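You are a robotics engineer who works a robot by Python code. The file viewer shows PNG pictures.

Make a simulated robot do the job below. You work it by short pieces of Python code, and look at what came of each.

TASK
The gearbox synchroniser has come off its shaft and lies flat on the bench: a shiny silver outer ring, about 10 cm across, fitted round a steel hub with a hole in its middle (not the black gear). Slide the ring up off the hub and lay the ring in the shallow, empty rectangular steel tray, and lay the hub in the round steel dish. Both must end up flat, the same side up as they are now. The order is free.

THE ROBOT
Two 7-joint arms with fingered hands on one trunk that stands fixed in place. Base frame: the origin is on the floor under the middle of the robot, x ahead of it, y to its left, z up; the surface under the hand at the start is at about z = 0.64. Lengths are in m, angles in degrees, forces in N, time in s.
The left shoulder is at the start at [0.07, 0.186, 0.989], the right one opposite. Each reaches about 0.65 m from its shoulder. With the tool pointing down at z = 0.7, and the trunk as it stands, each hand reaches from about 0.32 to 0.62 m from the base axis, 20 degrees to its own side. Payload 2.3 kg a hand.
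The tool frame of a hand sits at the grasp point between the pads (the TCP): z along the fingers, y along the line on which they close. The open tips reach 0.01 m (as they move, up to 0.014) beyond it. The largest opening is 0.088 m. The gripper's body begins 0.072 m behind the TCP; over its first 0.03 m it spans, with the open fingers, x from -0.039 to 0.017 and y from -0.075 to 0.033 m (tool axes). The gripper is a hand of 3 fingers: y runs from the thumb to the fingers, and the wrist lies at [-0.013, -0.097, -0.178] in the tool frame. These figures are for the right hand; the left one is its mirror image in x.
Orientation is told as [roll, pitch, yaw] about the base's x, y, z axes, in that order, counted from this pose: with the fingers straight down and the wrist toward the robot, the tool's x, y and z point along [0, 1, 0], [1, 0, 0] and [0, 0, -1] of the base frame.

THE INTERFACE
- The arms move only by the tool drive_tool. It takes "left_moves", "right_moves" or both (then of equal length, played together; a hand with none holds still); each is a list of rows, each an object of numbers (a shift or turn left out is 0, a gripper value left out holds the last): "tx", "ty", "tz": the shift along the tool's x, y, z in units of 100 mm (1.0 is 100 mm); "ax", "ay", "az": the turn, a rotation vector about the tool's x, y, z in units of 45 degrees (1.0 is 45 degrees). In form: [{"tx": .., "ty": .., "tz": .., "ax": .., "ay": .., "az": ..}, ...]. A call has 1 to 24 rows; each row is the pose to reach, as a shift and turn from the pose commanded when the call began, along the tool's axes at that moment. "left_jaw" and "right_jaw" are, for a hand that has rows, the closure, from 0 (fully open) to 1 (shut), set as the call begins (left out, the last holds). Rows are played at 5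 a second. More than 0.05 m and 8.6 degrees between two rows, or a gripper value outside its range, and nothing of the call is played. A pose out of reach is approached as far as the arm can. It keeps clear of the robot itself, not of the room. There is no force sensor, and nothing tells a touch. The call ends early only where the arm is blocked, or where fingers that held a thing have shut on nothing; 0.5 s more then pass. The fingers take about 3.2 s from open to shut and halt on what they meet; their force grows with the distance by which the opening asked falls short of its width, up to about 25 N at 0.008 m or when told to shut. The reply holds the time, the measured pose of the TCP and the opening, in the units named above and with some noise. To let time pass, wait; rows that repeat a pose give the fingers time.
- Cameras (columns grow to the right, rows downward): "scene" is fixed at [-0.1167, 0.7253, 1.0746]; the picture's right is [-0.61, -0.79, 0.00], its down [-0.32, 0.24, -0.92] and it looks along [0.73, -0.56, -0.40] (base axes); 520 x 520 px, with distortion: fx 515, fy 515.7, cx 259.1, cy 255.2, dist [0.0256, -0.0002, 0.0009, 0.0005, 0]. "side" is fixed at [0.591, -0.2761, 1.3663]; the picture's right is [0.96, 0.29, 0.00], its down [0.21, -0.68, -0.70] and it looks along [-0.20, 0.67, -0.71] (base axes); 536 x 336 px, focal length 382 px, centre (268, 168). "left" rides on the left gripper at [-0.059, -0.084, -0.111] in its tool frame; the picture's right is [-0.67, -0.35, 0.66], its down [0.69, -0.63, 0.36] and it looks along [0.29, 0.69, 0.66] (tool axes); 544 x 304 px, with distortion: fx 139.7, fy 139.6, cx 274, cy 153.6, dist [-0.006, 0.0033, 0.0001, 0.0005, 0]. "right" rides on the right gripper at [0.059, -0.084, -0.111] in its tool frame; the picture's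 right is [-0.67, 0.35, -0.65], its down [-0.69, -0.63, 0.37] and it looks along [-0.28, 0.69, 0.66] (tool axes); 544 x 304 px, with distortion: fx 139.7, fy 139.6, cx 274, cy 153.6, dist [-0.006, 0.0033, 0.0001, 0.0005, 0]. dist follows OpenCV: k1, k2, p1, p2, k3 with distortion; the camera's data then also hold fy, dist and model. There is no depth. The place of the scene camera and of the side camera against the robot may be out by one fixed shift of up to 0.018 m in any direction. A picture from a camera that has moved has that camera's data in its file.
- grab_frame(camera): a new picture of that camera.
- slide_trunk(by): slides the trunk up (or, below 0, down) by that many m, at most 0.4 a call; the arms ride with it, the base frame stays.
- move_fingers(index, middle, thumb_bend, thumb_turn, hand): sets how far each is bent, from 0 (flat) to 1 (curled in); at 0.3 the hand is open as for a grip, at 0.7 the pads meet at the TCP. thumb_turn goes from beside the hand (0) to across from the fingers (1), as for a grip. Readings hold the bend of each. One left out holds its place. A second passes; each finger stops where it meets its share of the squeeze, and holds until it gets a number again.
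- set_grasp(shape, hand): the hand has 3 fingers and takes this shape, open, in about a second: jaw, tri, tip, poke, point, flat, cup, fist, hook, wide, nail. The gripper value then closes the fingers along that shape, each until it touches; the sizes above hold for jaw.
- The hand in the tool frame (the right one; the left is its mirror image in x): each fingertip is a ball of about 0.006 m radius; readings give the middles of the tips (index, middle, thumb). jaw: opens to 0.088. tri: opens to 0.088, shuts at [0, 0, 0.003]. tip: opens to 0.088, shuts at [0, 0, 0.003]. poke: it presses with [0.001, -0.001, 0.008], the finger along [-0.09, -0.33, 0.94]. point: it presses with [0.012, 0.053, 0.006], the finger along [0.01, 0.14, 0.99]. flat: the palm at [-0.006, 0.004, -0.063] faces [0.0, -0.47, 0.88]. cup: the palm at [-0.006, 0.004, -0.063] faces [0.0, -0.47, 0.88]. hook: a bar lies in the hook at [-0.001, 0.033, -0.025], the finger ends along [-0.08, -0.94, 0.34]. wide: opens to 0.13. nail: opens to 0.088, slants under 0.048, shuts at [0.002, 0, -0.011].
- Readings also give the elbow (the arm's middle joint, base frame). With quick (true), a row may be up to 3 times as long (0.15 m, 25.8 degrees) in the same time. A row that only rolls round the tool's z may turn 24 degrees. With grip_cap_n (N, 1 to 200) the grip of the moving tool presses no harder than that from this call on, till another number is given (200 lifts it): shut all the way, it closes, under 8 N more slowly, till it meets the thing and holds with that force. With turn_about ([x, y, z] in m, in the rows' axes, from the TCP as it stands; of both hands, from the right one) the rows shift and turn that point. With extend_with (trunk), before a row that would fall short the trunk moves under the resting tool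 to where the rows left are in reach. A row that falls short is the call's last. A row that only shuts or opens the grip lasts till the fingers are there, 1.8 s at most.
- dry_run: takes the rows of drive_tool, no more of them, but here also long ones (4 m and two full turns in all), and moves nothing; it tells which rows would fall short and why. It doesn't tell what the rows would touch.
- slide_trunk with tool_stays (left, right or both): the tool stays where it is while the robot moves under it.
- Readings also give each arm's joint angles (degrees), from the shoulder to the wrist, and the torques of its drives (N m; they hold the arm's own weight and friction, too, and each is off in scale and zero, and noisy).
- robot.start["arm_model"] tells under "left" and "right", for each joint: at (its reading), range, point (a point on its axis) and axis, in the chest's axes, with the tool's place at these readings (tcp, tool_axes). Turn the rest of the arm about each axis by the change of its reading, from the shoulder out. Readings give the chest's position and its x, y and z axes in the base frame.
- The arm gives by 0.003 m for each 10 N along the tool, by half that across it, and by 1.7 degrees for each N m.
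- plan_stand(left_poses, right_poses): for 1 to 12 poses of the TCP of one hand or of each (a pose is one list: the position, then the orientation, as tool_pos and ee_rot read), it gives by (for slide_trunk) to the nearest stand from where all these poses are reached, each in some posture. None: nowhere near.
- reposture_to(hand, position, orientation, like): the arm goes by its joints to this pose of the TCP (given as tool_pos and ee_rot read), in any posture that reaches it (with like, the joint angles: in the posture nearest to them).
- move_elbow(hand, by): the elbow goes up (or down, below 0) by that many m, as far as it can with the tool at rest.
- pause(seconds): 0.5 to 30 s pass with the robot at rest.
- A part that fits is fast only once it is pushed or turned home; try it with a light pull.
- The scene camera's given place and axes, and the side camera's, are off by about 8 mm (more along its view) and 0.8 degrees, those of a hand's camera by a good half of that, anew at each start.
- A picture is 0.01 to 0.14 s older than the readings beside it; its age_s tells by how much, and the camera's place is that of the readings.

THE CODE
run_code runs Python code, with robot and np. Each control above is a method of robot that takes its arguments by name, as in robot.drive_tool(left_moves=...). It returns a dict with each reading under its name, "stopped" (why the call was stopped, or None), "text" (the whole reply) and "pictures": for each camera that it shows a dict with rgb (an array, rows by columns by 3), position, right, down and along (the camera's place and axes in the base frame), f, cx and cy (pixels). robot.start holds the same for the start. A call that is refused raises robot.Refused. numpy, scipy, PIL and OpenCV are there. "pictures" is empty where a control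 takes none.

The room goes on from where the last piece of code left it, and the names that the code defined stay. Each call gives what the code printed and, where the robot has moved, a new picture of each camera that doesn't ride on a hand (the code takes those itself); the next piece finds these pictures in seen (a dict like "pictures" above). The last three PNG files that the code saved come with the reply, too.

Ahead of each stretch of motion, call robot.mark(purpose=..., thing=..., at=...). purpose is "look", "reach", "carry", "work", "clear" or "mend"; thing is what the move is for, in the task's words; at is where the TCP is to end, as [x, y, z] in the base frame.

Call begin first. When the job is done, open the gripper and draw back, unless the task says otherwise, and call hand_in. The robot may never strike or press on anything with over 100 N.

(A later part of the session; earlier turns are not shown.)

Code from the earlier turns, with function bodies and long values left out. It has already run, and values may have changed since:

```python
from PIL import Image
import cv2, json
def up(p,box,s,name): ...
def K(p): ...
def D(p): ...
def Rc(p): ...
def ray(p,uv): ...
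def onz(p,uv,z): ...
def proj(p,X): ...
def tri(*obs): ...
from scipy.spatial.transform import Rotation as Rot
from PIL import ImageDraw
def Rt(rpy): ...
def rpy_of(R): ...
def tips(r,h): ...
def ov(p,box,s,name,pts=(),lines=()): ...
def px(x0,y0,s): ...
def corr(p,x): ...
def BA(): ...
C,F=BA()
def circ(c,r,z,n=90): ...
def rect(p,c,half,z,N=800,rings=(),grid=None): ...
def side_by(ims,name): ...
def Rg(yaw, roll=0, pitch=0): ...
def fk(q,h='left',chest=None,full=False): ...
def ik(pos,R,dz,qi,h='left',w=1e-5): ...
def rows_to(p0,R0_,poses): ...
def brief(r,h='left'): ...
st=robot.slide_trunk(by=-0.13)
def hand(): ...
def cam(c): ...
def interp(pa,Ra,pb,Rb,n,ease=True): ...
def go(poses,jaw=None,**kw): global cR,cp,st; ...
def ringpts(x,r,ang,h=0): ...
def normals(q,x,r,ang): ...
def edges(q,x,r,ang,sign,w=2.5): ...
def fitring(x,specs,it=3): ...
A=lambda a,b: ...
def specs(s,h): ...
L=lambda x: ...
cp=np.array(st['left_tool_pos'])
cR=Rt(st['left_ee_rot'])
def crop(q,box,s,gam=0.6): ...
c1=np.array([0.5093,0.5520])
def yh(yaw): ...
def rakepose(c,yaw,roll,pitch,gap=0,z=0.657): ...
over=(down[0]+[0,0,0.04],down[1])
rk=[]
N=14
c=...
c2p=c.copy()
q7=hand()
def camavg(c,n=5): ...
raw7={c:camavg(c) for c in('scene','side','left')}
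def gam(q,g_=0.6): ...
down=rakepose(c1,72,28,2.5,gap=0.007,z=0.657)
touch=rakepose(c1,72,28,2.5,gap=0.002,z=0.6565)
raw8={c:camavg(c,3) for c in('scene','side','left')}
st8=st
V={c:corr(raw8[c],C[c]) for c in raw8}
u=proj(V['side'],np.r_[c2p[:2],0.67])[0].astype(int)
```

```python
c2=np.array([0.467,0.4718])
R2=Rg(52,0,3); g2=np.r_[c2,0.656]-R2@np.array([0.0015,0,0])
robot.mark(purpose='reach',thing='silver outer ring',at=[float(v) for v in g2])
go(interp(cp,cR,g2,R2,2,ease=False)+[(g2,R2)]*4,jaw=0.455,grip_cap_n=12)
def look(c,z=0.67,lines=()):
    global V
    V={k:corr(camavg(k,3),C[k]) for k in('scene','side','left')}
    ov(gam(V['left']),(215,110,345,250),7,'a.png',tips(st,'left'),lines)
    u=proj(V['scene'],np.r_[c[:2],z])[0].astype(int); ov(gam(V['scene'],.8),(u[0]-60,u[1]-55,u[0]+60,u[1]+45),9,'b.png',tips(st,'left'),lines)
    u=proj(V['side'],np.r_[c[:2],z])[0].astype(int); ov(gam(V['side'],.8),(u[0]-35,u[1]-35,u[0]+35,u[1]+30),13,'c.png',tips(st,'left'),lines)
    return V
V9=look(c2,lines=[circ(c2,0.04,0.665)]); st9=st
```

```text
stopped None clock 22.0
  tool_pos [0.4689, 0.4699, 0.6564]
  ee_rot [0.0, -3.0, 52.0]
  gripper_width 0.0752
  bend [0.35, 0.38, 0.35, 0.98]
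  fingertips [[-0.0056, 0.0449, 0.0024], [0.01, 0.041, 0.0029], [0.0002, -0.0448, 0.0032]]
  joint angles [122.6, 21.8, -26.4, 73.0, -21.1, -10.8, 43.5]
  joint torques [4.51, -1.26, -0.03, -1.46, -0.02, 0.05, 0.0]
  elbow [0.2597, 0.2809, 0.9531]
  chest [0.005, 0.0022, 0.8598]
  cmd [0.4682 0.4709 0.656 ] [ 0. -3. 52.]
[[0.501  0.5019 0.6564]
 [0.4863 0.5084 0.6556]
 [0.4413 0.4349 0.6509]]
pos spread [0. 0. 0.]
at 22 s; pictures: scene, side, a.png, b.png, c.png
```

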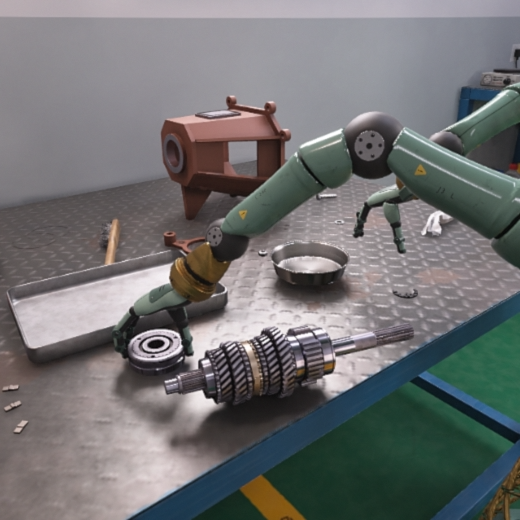

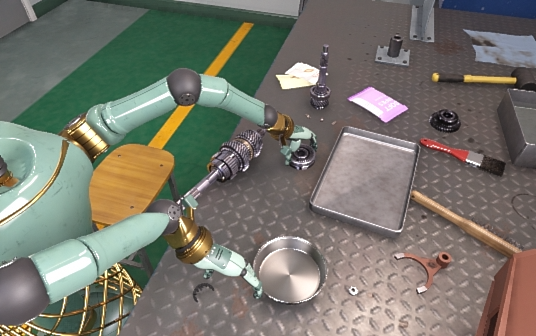

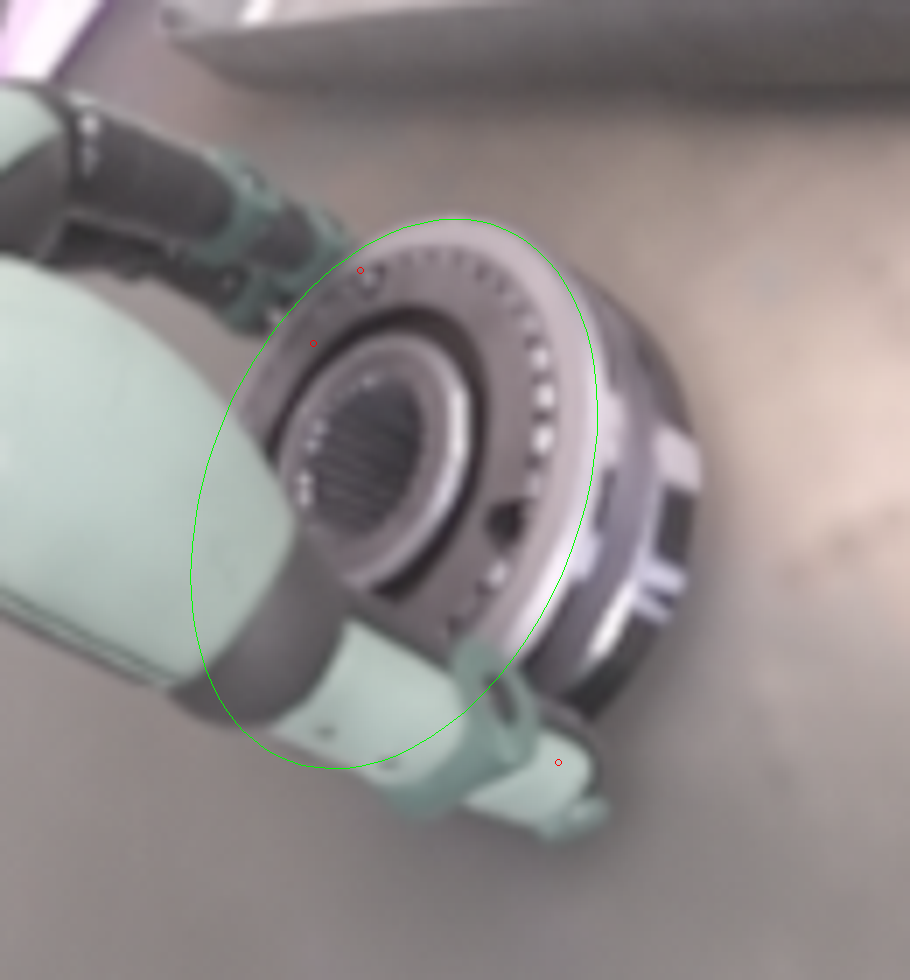

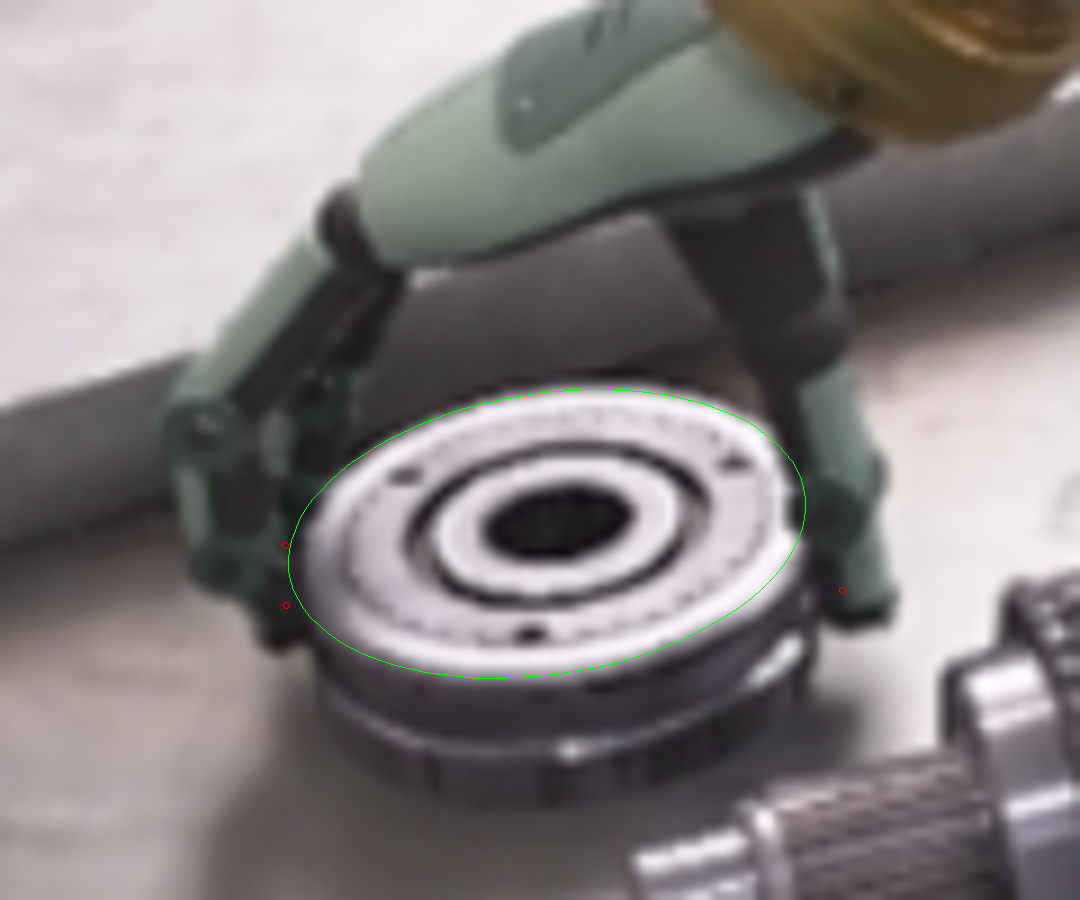

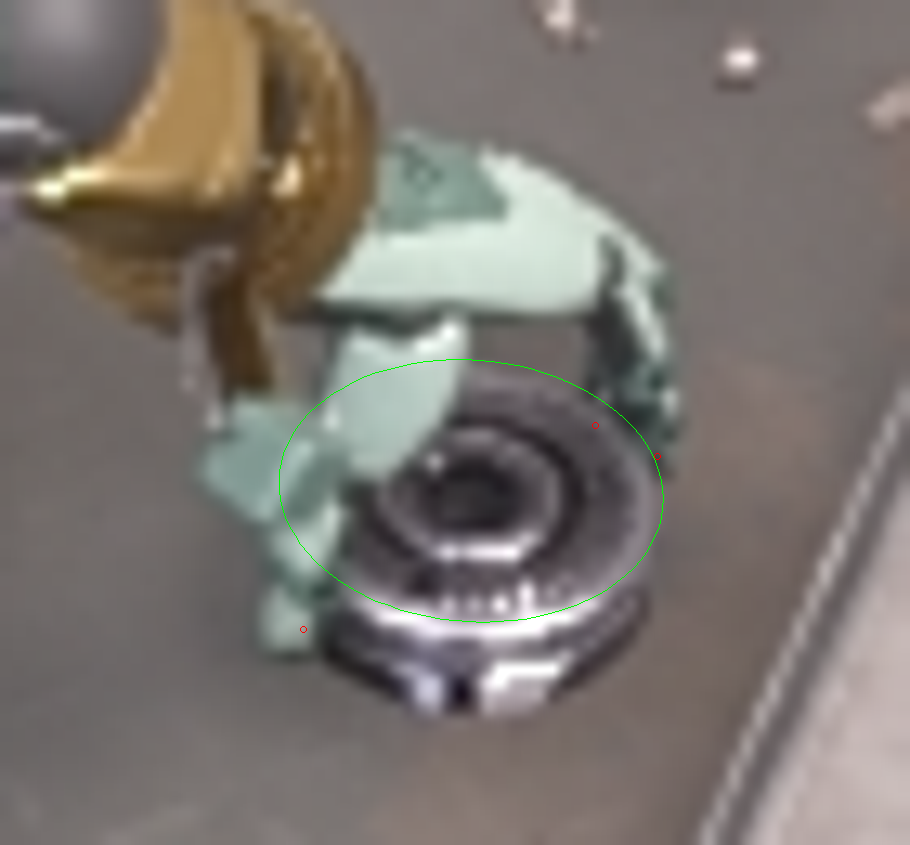

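```python
robot.mark(purpose='work',thing='silver outer ring',at=[float(g2[0]),float(g2[1]),0.70])
go(interp(cp,cR,cp+[0,0,0.013],cR,6,ease=False))
V10=look(c2,lines=[circ(c2,0.04,0.665+0.013)]); st10=st
b=(215,110,345,250); ia,ib=crop(V9['left'],b,7),crop(V10['left'],b,7)
side_by([ib,Image.merge('RGB',(ia.convert('L'),ib.convert('L'),ib.convert('L')))],'a.png')
```

```text
stopped None clock 23.6
  tool_pos [0.4693, 0.4698, 0.6659]
  ee_rot [0.0, -2.6, 52.2]
  gripper_width 0.0771
  bend [0.35, 0.39, 0.33, 0.98]
  fingertips [[-0.0046, 0.0444, 0.0038], [0.0096, 0.0392, 0.0039], [0.0003, -0.046, 0.0018]]
  joint angles [125.1, 21.8, -26.4, 73.4, -21.4, -12.8, 42.5]
  joint torques [7.28, -2.24, -0.39, -3.37, -0.07, 0.65, 0.03]
  elbow [0.2532, 0.2792, 0.9626]
  chest [0.0052, 0.0028, 0.8591]
  cmd [0.4682 0.4709 0.669 ] [ 0. -3. 52.]
[[0.5002 0.5022 0.6641]
 [0.4858 0.5068 0.6638]
 [0.4409 0.4337 0.662 ]]
pos spread [0. 0. 0.]
at 24 s; pictures: scene, side, b.png, c.png, a.png
```

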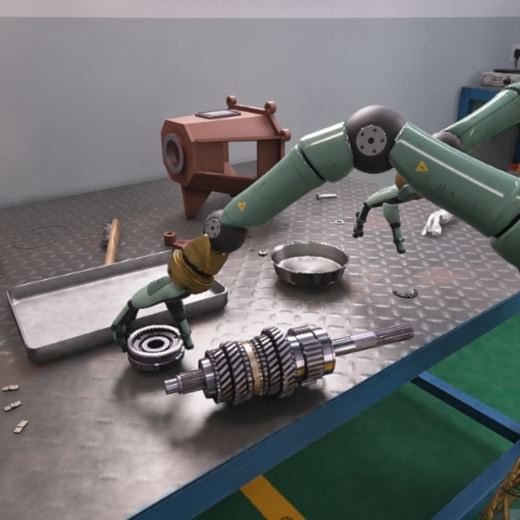

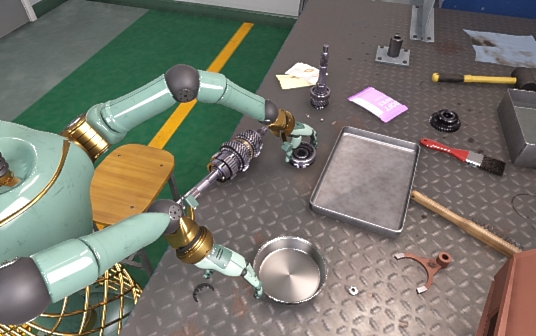

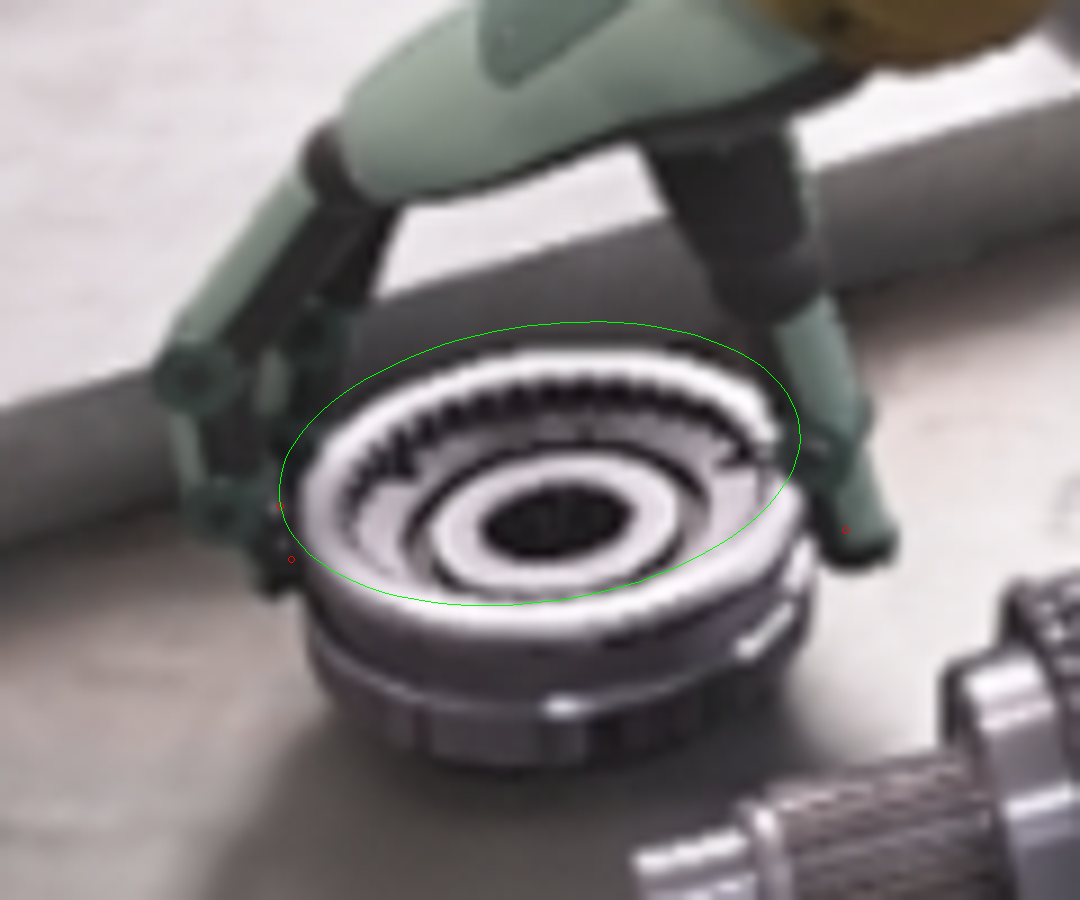

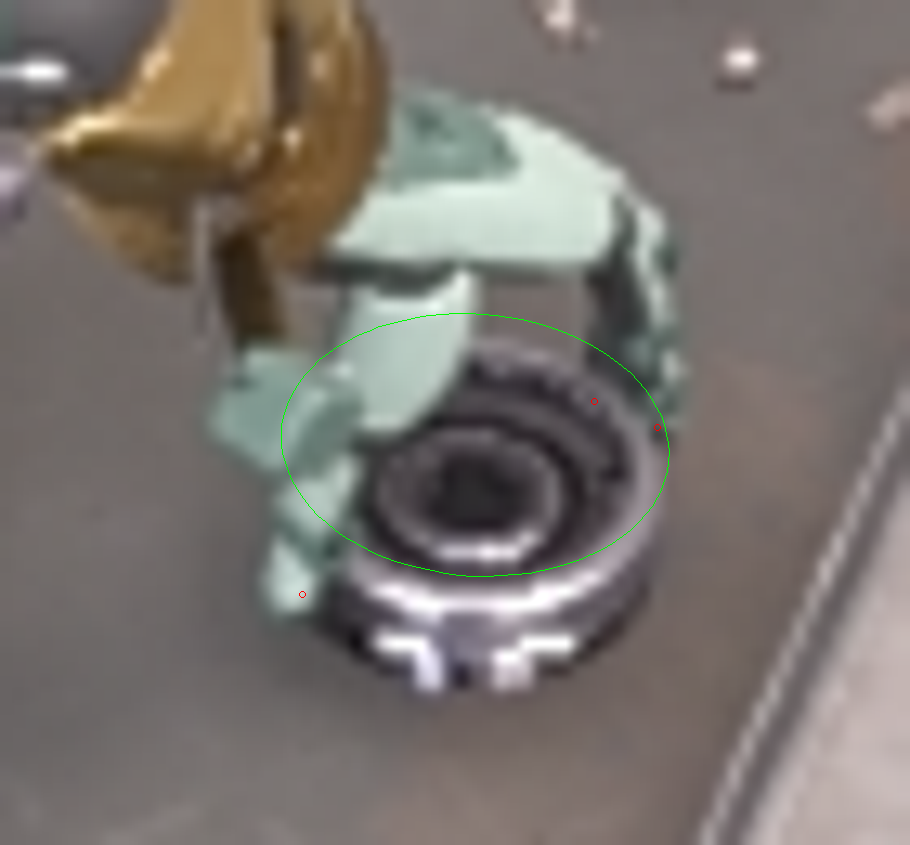

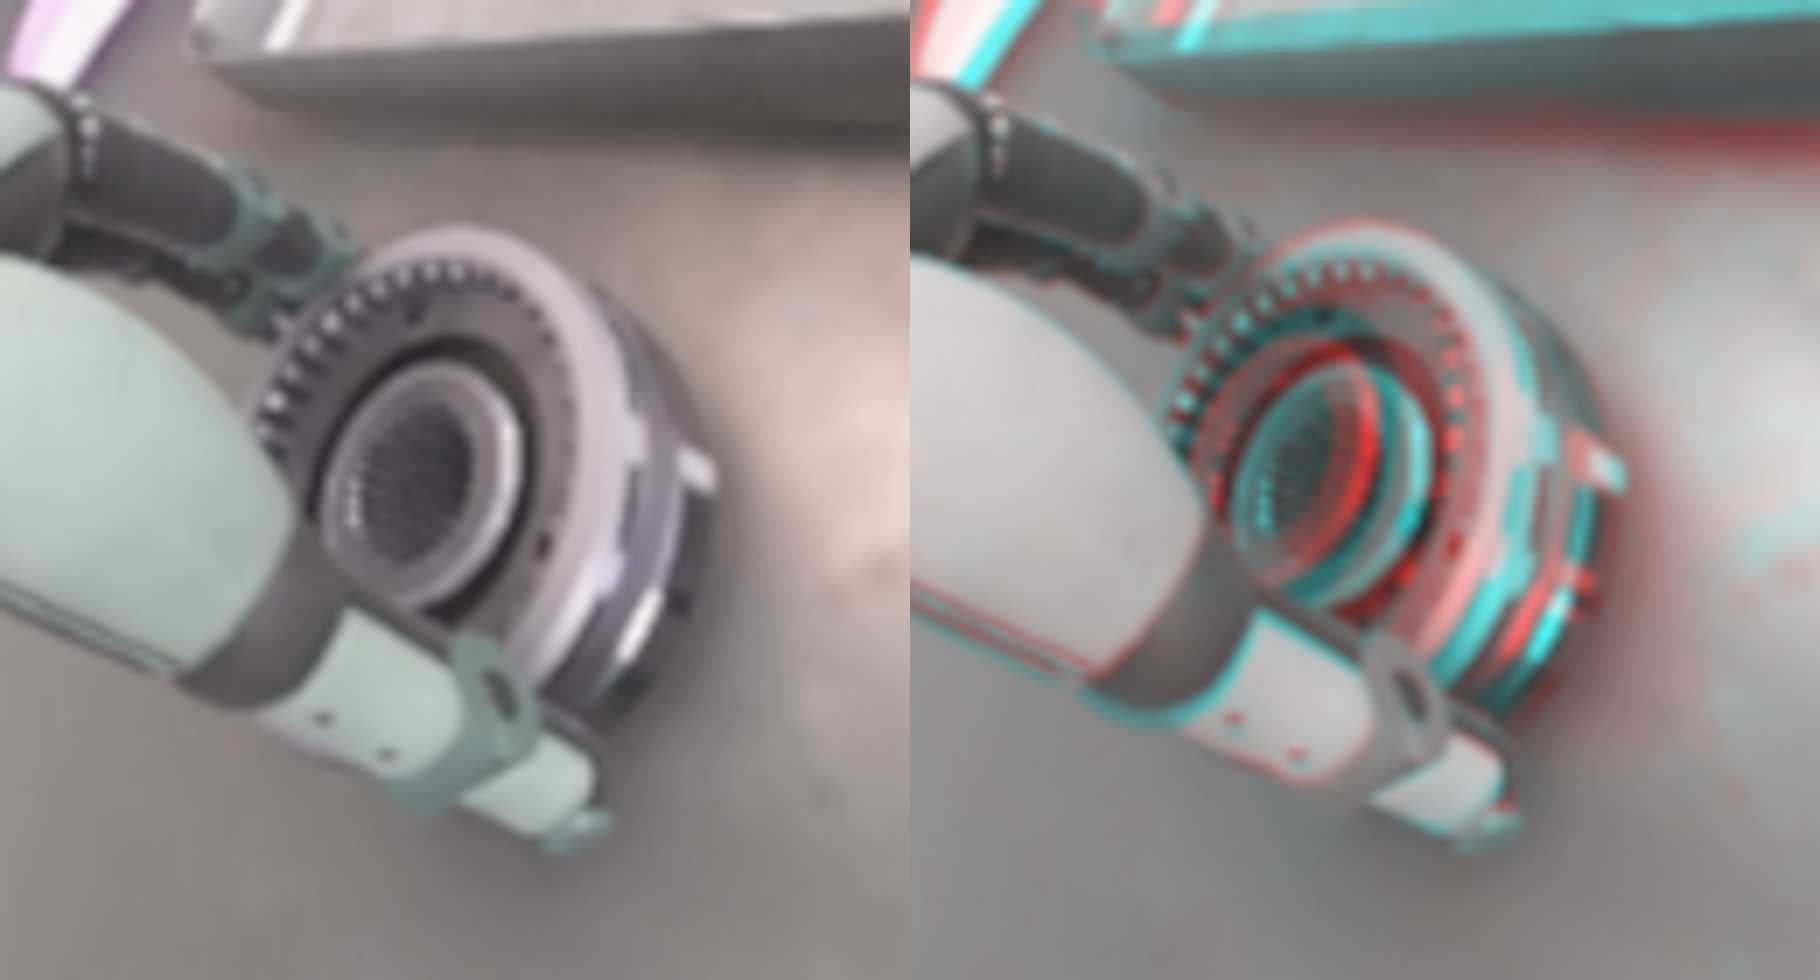

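```python
go(interp(cp,cR,cp+[0,0,0.009],cR,4,ease=False))
V11=look(c2,lines=[circ(c2,0.04,0.665+0.017)]); st11=st
def cmp(Va,Vb):
    b=(215,110,345,250); ia,ib=crop(Va['left'],b,7),crop(Vb['left'],b,7)
    side_by([ib,Image.merge('RGB',(ia.convert('L'),ib.convert('L'),ib.convert('L')))],'a.png')
cmp(V10,V11)
```

```text
stopped None clock 24.9
  tool_pos [0.4683, 0.4692, 0.6819]
  ee_rot [-0.2, -2.9, 52.1]
  gripper_width 0.0731
  bend [0.39, 0.43, 0.36, 0.99]
  fingertips [[-0.0049, 0.038, 0.0049], [0.009, 0.0355, 0.0041], [-0.0001, -0.0355, 0.0046]]
  joint angles [127.3, 22.3, -26.1, 72.9, -21.7, -14.9, 41.2]
  joint torques [2.17, -1.39, 0.16, -0.07, 0.0, -0.38, -0.04]
  elbow [0.2501, 0.2827, 0.9656]
  chest [0.0037, 0.0023, 0.8588]
  cmd [0.4682 0.4709 0.678 ] [ 0. -3. 52.]
[[0.4956 0.4963 0.6789]
 [0.4831 0.5029 0.6796]
 [0.4468 0.4413 0.6755]]
pos spread [0. 0. 0.]
at 25 s; pictures: scene, side, b.png, c.png, a.png
```

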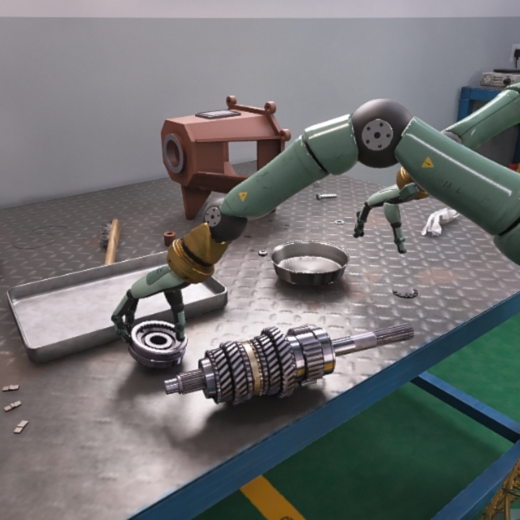

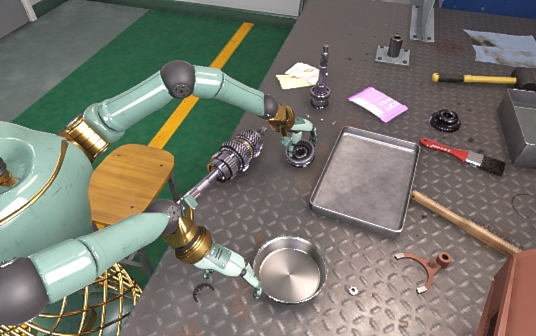

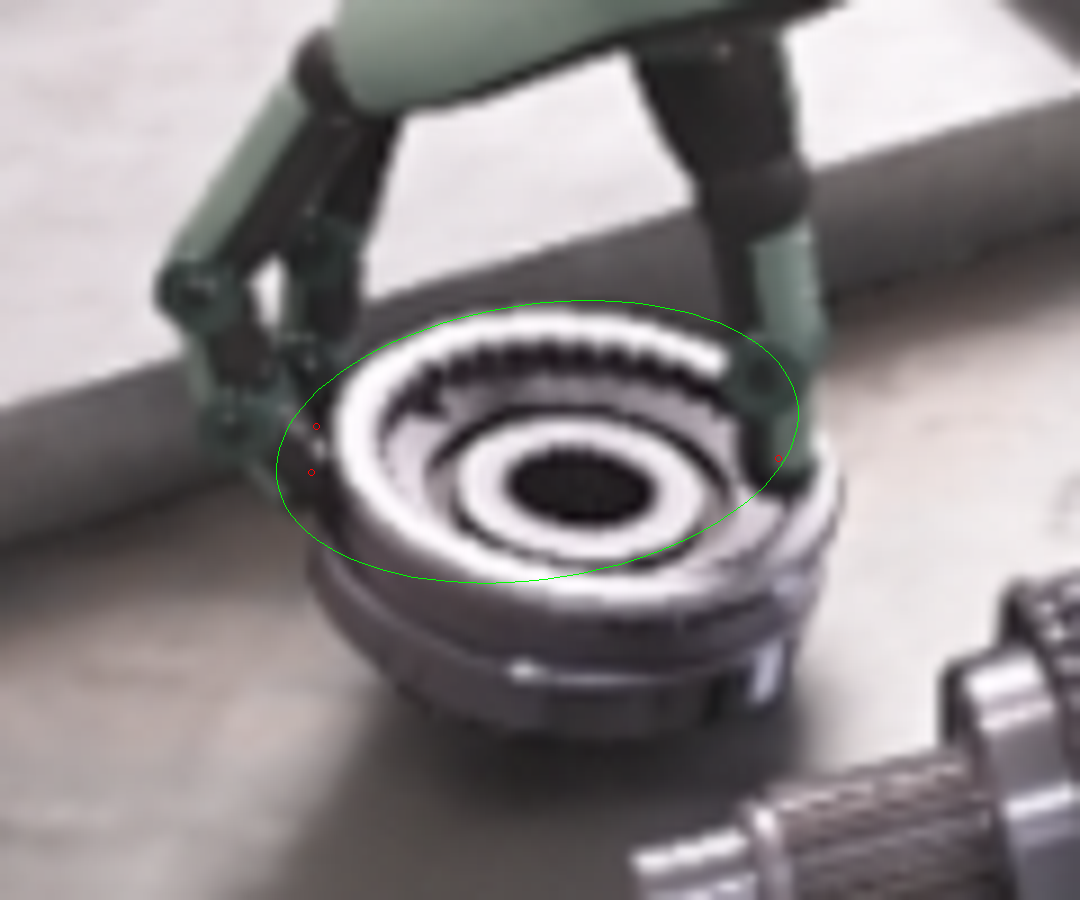

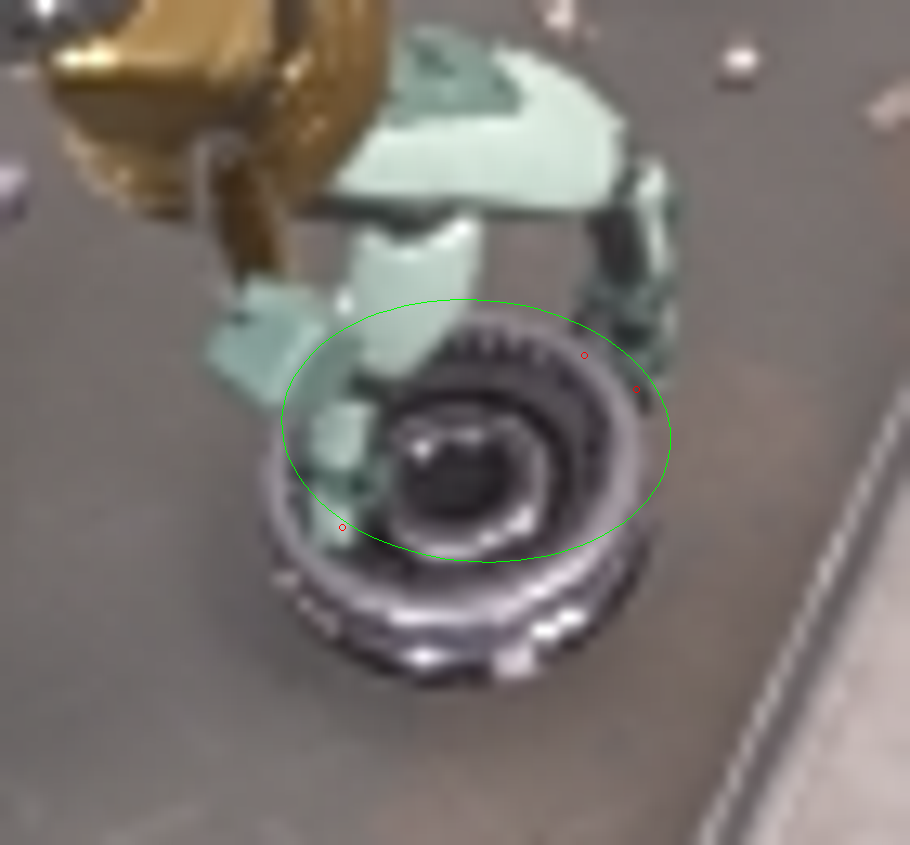

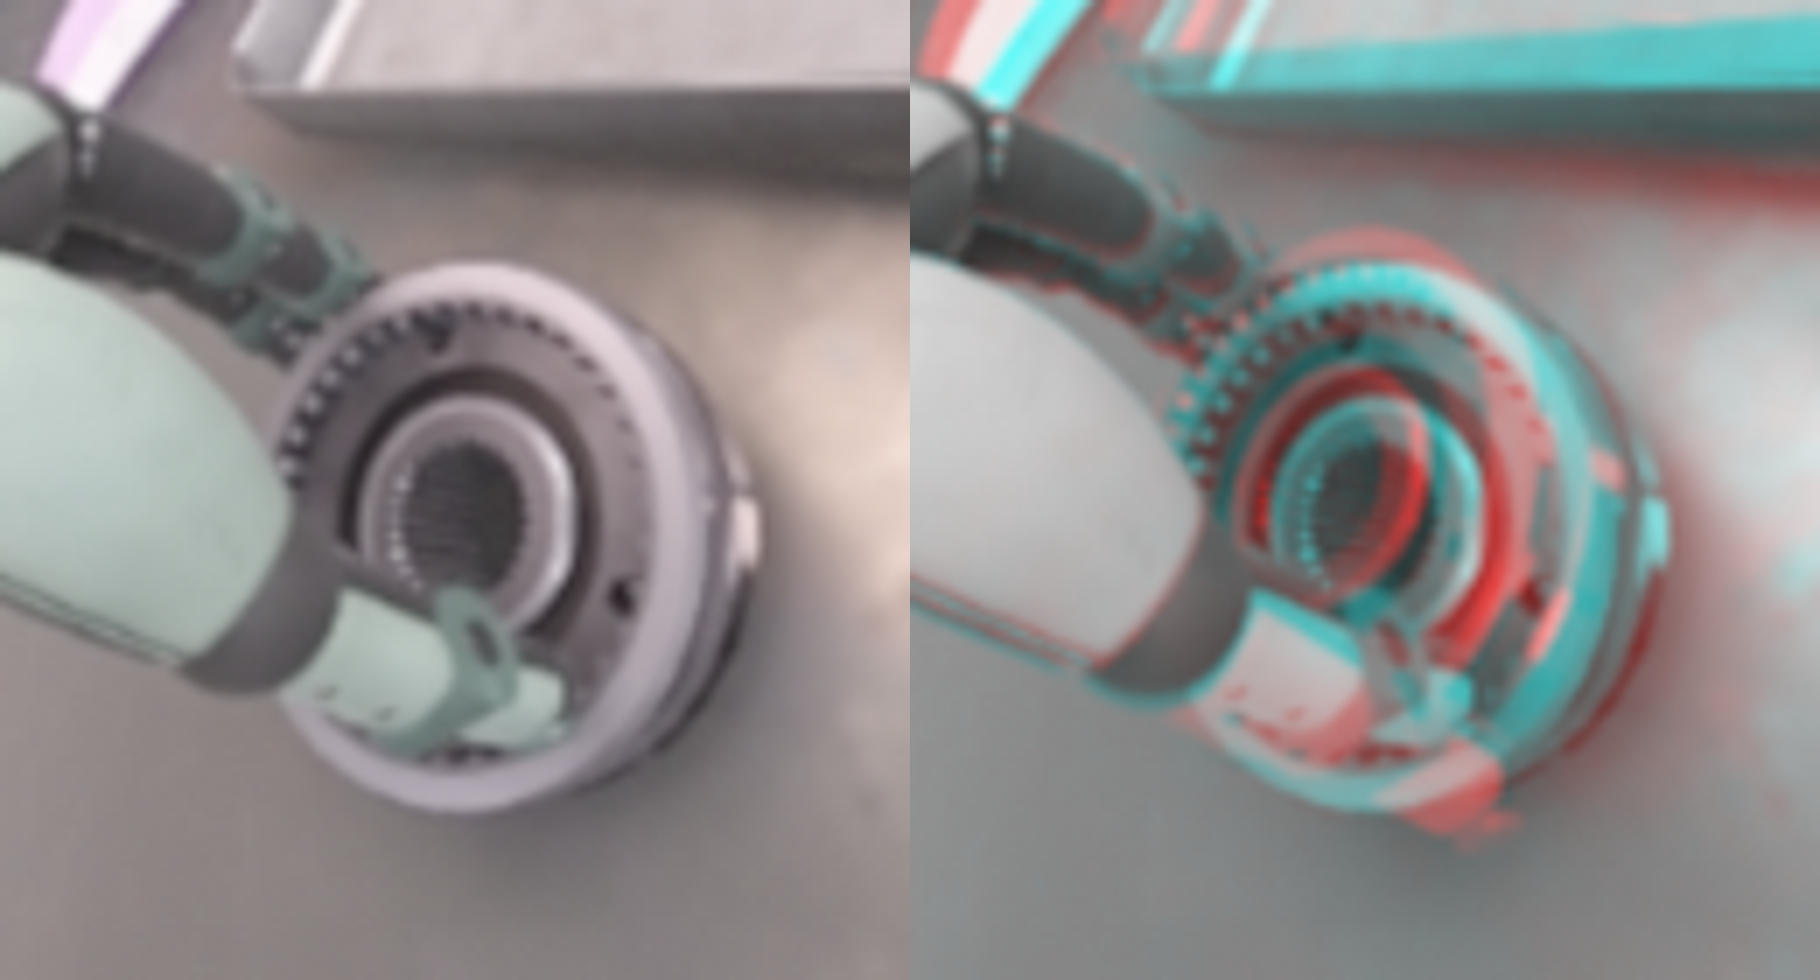

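```python
V12=look(c2)
def toolview(q,p,R,x=0.0,half=0.075,N=750,zc=-0.02):
    g_=np.linspace(-half,half,N); Z,Y=np.meshgrid(g_+zc,-g_,indexing='ij')
    X=p+np.c_[np.full(N*N,x),Y.ravel(),Z.ravel()]@R.T
    uv=proj(q,X).reshape(N,N,2).astype(np.float32)
    im=Image.fromarray(cv2.remap(np.asarray(gam(q,.5)['rgb']).astype(np.uint8),uv[...,0],uv[...,1],cv2.INTER_CUBIC)); d=ImageDraw.Draw(im)
    for y in np.arange(-0.07,0.071,0.01):
        for z in np.arange(-0.09,0.051,0.01):
            u=(half-y)/(2*half)*(N-1); v=(z-zc+half)/(2*half)*(N-1); d.ellipse([u-1,v-1,u+1,v+1],fill=(255,0,0) if abs(y)<1e-6 or abs(z)<1e-6 else (0,255,0))
    return im.crop((0,100,N,600))
tv=lambda V_,s,**k:toolview(V_,np.array(s['left_tool_pos']),Rt(s['left_ee_rot']),**k)
side_by([tv(V9['scene'],st9),tv(V10['scene'],st10)],'a.png')
side_by([tv(V12['scene'],st11),tv(corr(raw8['scene'],C['scene']),st8)],'b.png')
```

```text
pos spread [0. 0. 0.]
at 25 s; pictures: c.png, a.png, b.png
```

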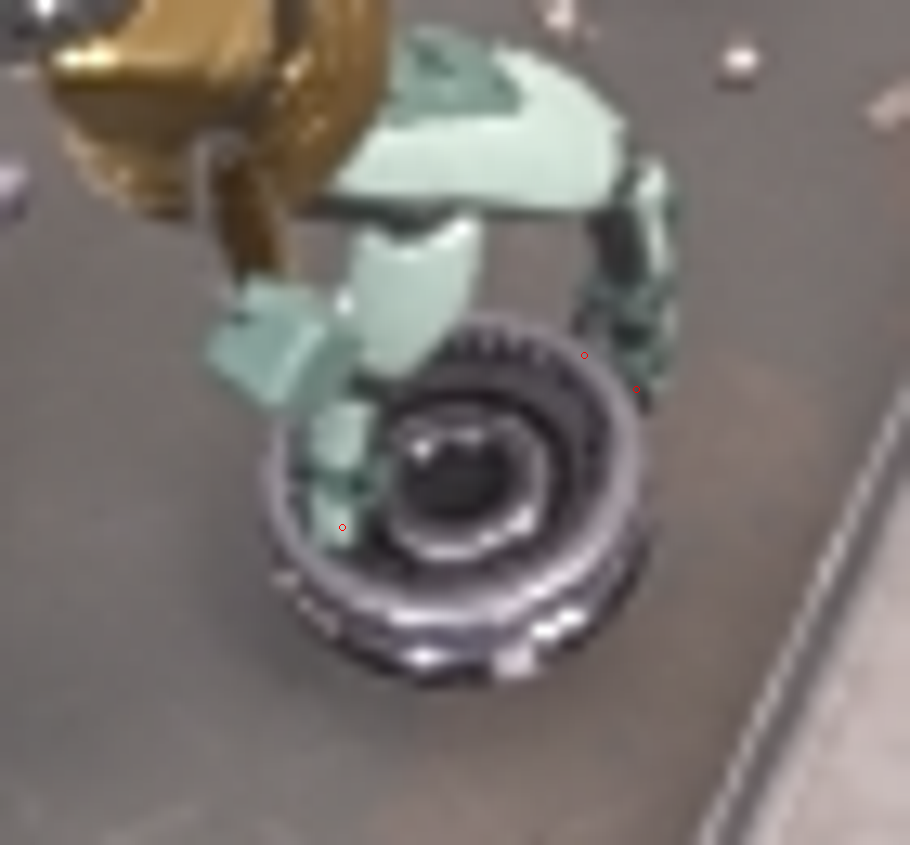

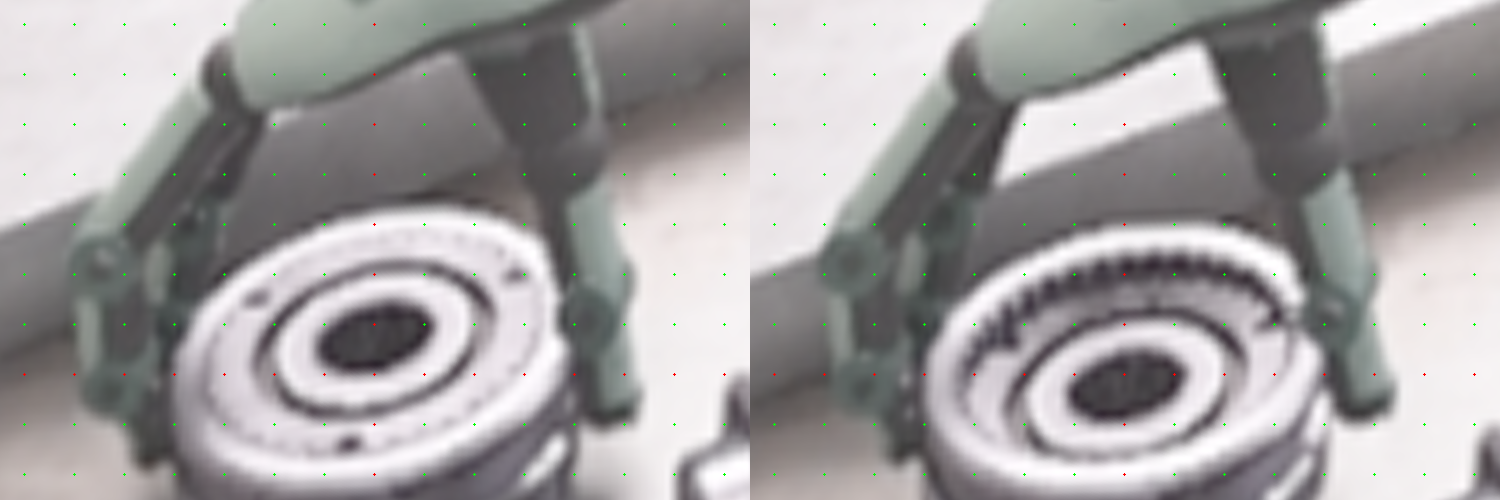

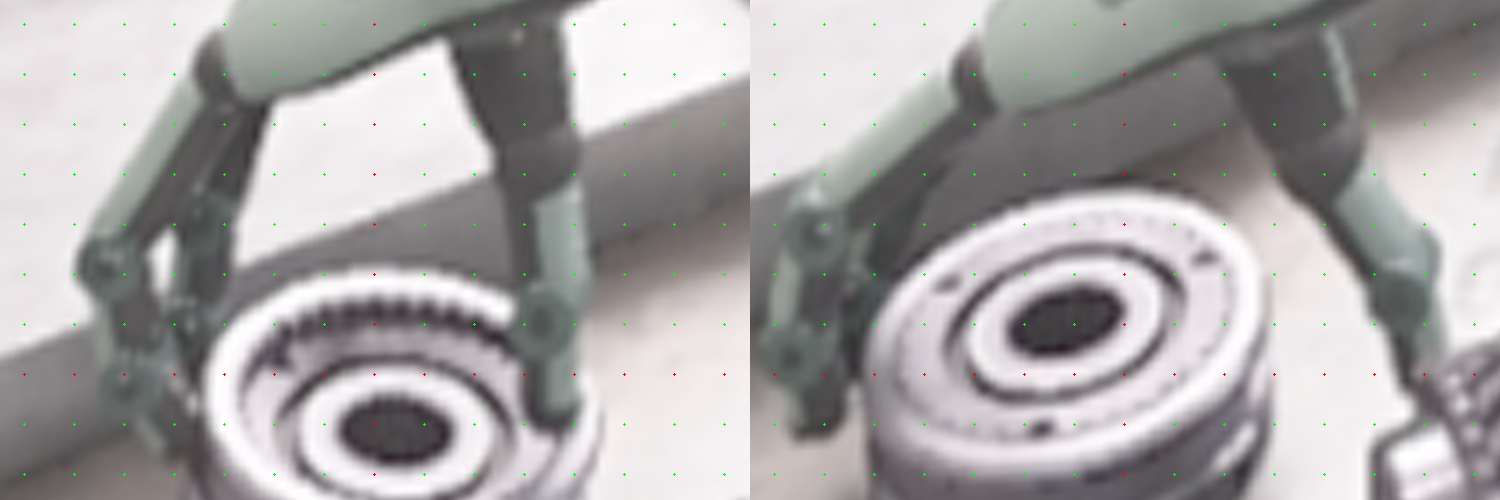

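```python
us=proj(V12['scene'],np.r_[c2,0.67])[0].astype(int); ud=proj(V12['side'],np.r_[c2,0.67])[0].astype(int)
fs=px(us[0]-60,us[1]-55,9); fd=px(ud[0]-35,ud[1]-35,13); fh=px(215,110,7)
hc,e=tri((V12['left'],fh(470,520)),(V12['scene'],fs(578,487)),(V12['side'],fd(455,485))); print(hc,e)
sl,e=tri((V12['left'],fh(437,338)),(V12['scene'],fs(428,402))); print(sl,e,np.degrees(np.arcsin((sl-hc)[2]/np.linalg.norm(sl-hc))))
ax=np.cross(yh(52),[0,0,1])*np.radians(17); n=Rot.from_rotvec(ax).apply([0,0,1])
xx=np.r_[hc+n*0.008,ax[:2]]
xx=fitring(xx,[(V12['scene'],.0392,A(-60,40),-1),(V12['scene'],.0335,A(-60,60),1),(V12['left'],.0392,A(-20,30),-1),(V12['left'],.0392,A(-160,-110),-1),(V12['left'],.0335,A(-120,30),1)])
print('offset',xx[:3]-hc)
ov(gam(V12['left']),(215,110,345,250),7,'a.png',[hc],L(xx)); ov(V12['scene'],(us[0]-60,us[1]-55,us[0]+60,us[1]+45),9,'b.png',[hc],L(xx))
```

```text
[0.4655 0.4667 0.6709] [array([0.5, 0.7]), array([0.3, 0.1]), array([ 0.4, -0.3])]
[0.4914 0.4794 0.6792] [array([0.2, 0.2]), array([-0.1, -0.2])] 15.986642642852992
ring [0.4652 0.4679 0.675 ] tilt rx,ry [  7.1 -11.9] rms 0.53
offset [-0.0003  0.0012  0.0041]
at 25 s; pictures: a.png, b.png
```

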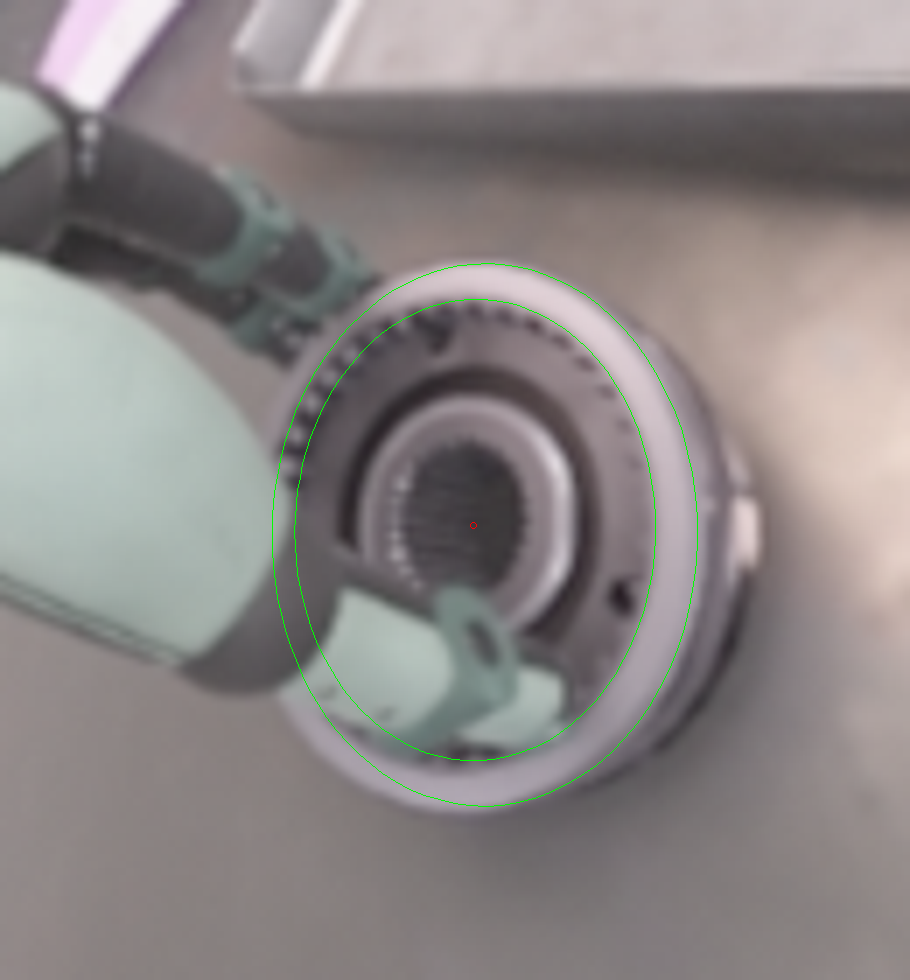

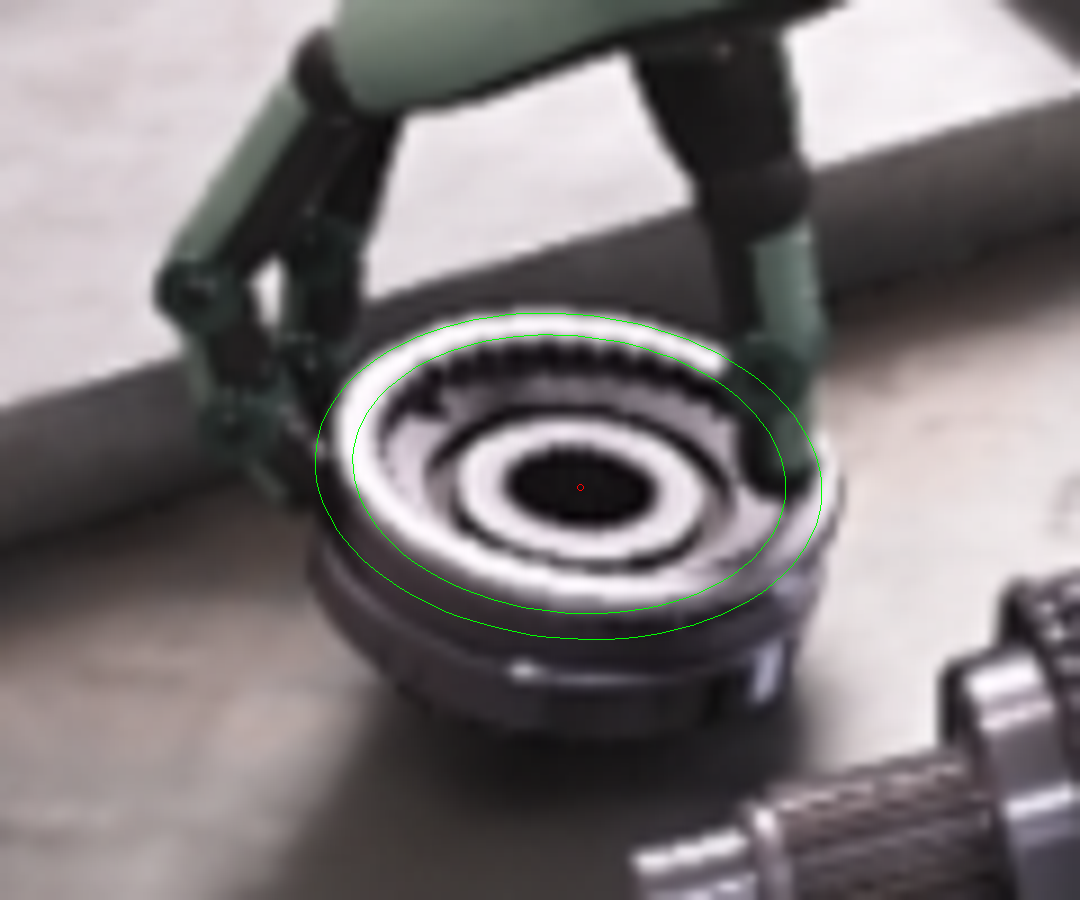

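```python
piv=np.array([0.450,0.446,0.640]); axu=np.cross(yh(52),[0,0,1])
ps=[]
for t in (0.2,0.45,0.7,0.9,1.0):
    Rr=Rot.from_rotvec(-axu*np.radians(13*t)).as_matrix(); ps.append((piv+Rr@(cp-piv)+[0,0,0.002*t],Rr@cR))
robot.mark(purpose='mend',thing='gearbox synchroniser',at=[float(v) for v in ps[-1][0]])
go(ps)
Va=look(c2); Image.open('b.png').save('d.png')
st=robot.move_fingers(index=0.14,middle=0.19,thumb_bend=0.37,hand='left'); brief(st); print(tips(st,'left'))
V13=look(c2); st13=st
side_by([Image.open('d.png').resize((720,600)),Image.open('b.png').resize((720,600))],'b.png')
side_by([rect(gam(V[c]),c2,0.08,0.665,600,rings=(.01,.02,.04)) for c in('left','scene','side')],'a.png')
tv(V13['scene'],st13).save('c.png')
```

```text
stopped stopped in row 5 (left hand): the held thing left the tool; the commanded pose is now the measured one clock 26.3
  tool_pos [0.4747, 0.4768, 0.6716]
  ee_rot [-0.1, 9.9, 52.2]
  gripper_width 0.0744
  bend [0.38, 0.37, 0.36, 0.98]
  fingertips [[-0.0042, 0.0407, 0.0036], [0.0091, 0.0432, 0.003], [0.0006, -0.0407, 0.0034]]
  joint angles [116.2, 34.1, -9.5, 42.5, -18.3, -43.6, 26.6]
  joint torques [6.44, -1.55, 0.17, -2.27, -0.13, 0.18, 0.03]
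  elbow [0.2479, 0.317, 0.9206]
  chest [0.0041, 0.0034, 0.8585]
  cmd [0.473  0.477  0.6721] [-0. 10. 52.]
[[0.5022 0.5054 0.6611]
 [0.4933 0.5156 0.6612]
 [0.4493 0.445  0.6752]]
clock: 26.3
left_tool_pos: [0.4747, 0.4768, 0.6716]
left_ee_rot: [-0.1, 9.9, 52.2]
left_gripper_width: 0.0744
left_shape: wide
left_bend: [0.38, 0.37, 0.36, 0.98]
left_fingertips: [[-0.0042, 0.0407, 0.0036], [0.0091, 0.0432, 0.003], [0.0006, -0.0407, 0.0034]]
left_joint angles: [116.2, 34.1, -9.5, 42.5, -18.3, -43.6, 26.6]
left_joint torques: [6.44, -1.55, 0.17, -2.27, -0.13, 0.18, 0.03]
left_elbow: [0.2479, 0.317, 0.9206]
right_tool_pos: [0.4385, 0.0337, 0.7184]
right_ee_rot: [-0.2, 0.1, 0.2]
right_gripper_width: 0.0877
right_shape: jaw
right_bend: [0.3, 0.3, 0.3, 0.97]
right_fingertips: [[0.0049, 0.0488, 0.0018], [-0.0085, 0.0495, 0.0031], [-0.0006, -0.0497, 0.0012]]
right_joint angles: [122.4, 0.7, 62.3, 92.2, 83.4, 62.5, -85.7]
right_joint torques: [4.15, 1.19, 1.78, -2.84, -0.15, 0.05, -0.09]
right_elbow: [0.2691, -0.1691, 0.9717]
left joints allow a turn about the tool's z of: [30.0, -20.0]
trunk travel left (down, up): [-0.416, 0.424]
chest position: [0.0041, 0.0034, 0.8585]
chest axes: [[1.0, -0.0002, -0.0055], [0.0001, 1.0, -0.003], [0.0055, 0.003, 1.0]]
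stopped in row 5 (left hand): the held thing left the tool; the commanded pose is now the measured one
pos spread [0. 0. 0.]
stopped None clock 27.7
  tool_pos [0.4745, 0.4771, 0.6717]
  ee_rot [-0.1, 9.9, 52.1]
  gripper_width 0.0845
  bend [0.23, 0.2, 0.38, 0.98]
  fingertips [[-0.0062, 0.057, -0.0017], [0.0093, 0.0643, 0.0007], [-0.0001, -0.0433, 0.003]]
  joint angles [116.3, 34.2, -9.6, 42.7, -18.4, -43.5, 26.5]
  joint torques [6.11, -1.95, 0.11, -2.49, -0.04, 0.28, 0.04]
  elbow [0.2465, 0.3179, 0.9207]
  chest [0.0041, 0.0035, 0.8585]
[[0.5141 0.5178 0.6636]
 [0.506  0.5327 0.6599]
 [0.4481 0.443  0.6762]]
pos spread [0. 0. 0.]
at 28 s; pictures: scene, side, b.png, a.png, c.png
```

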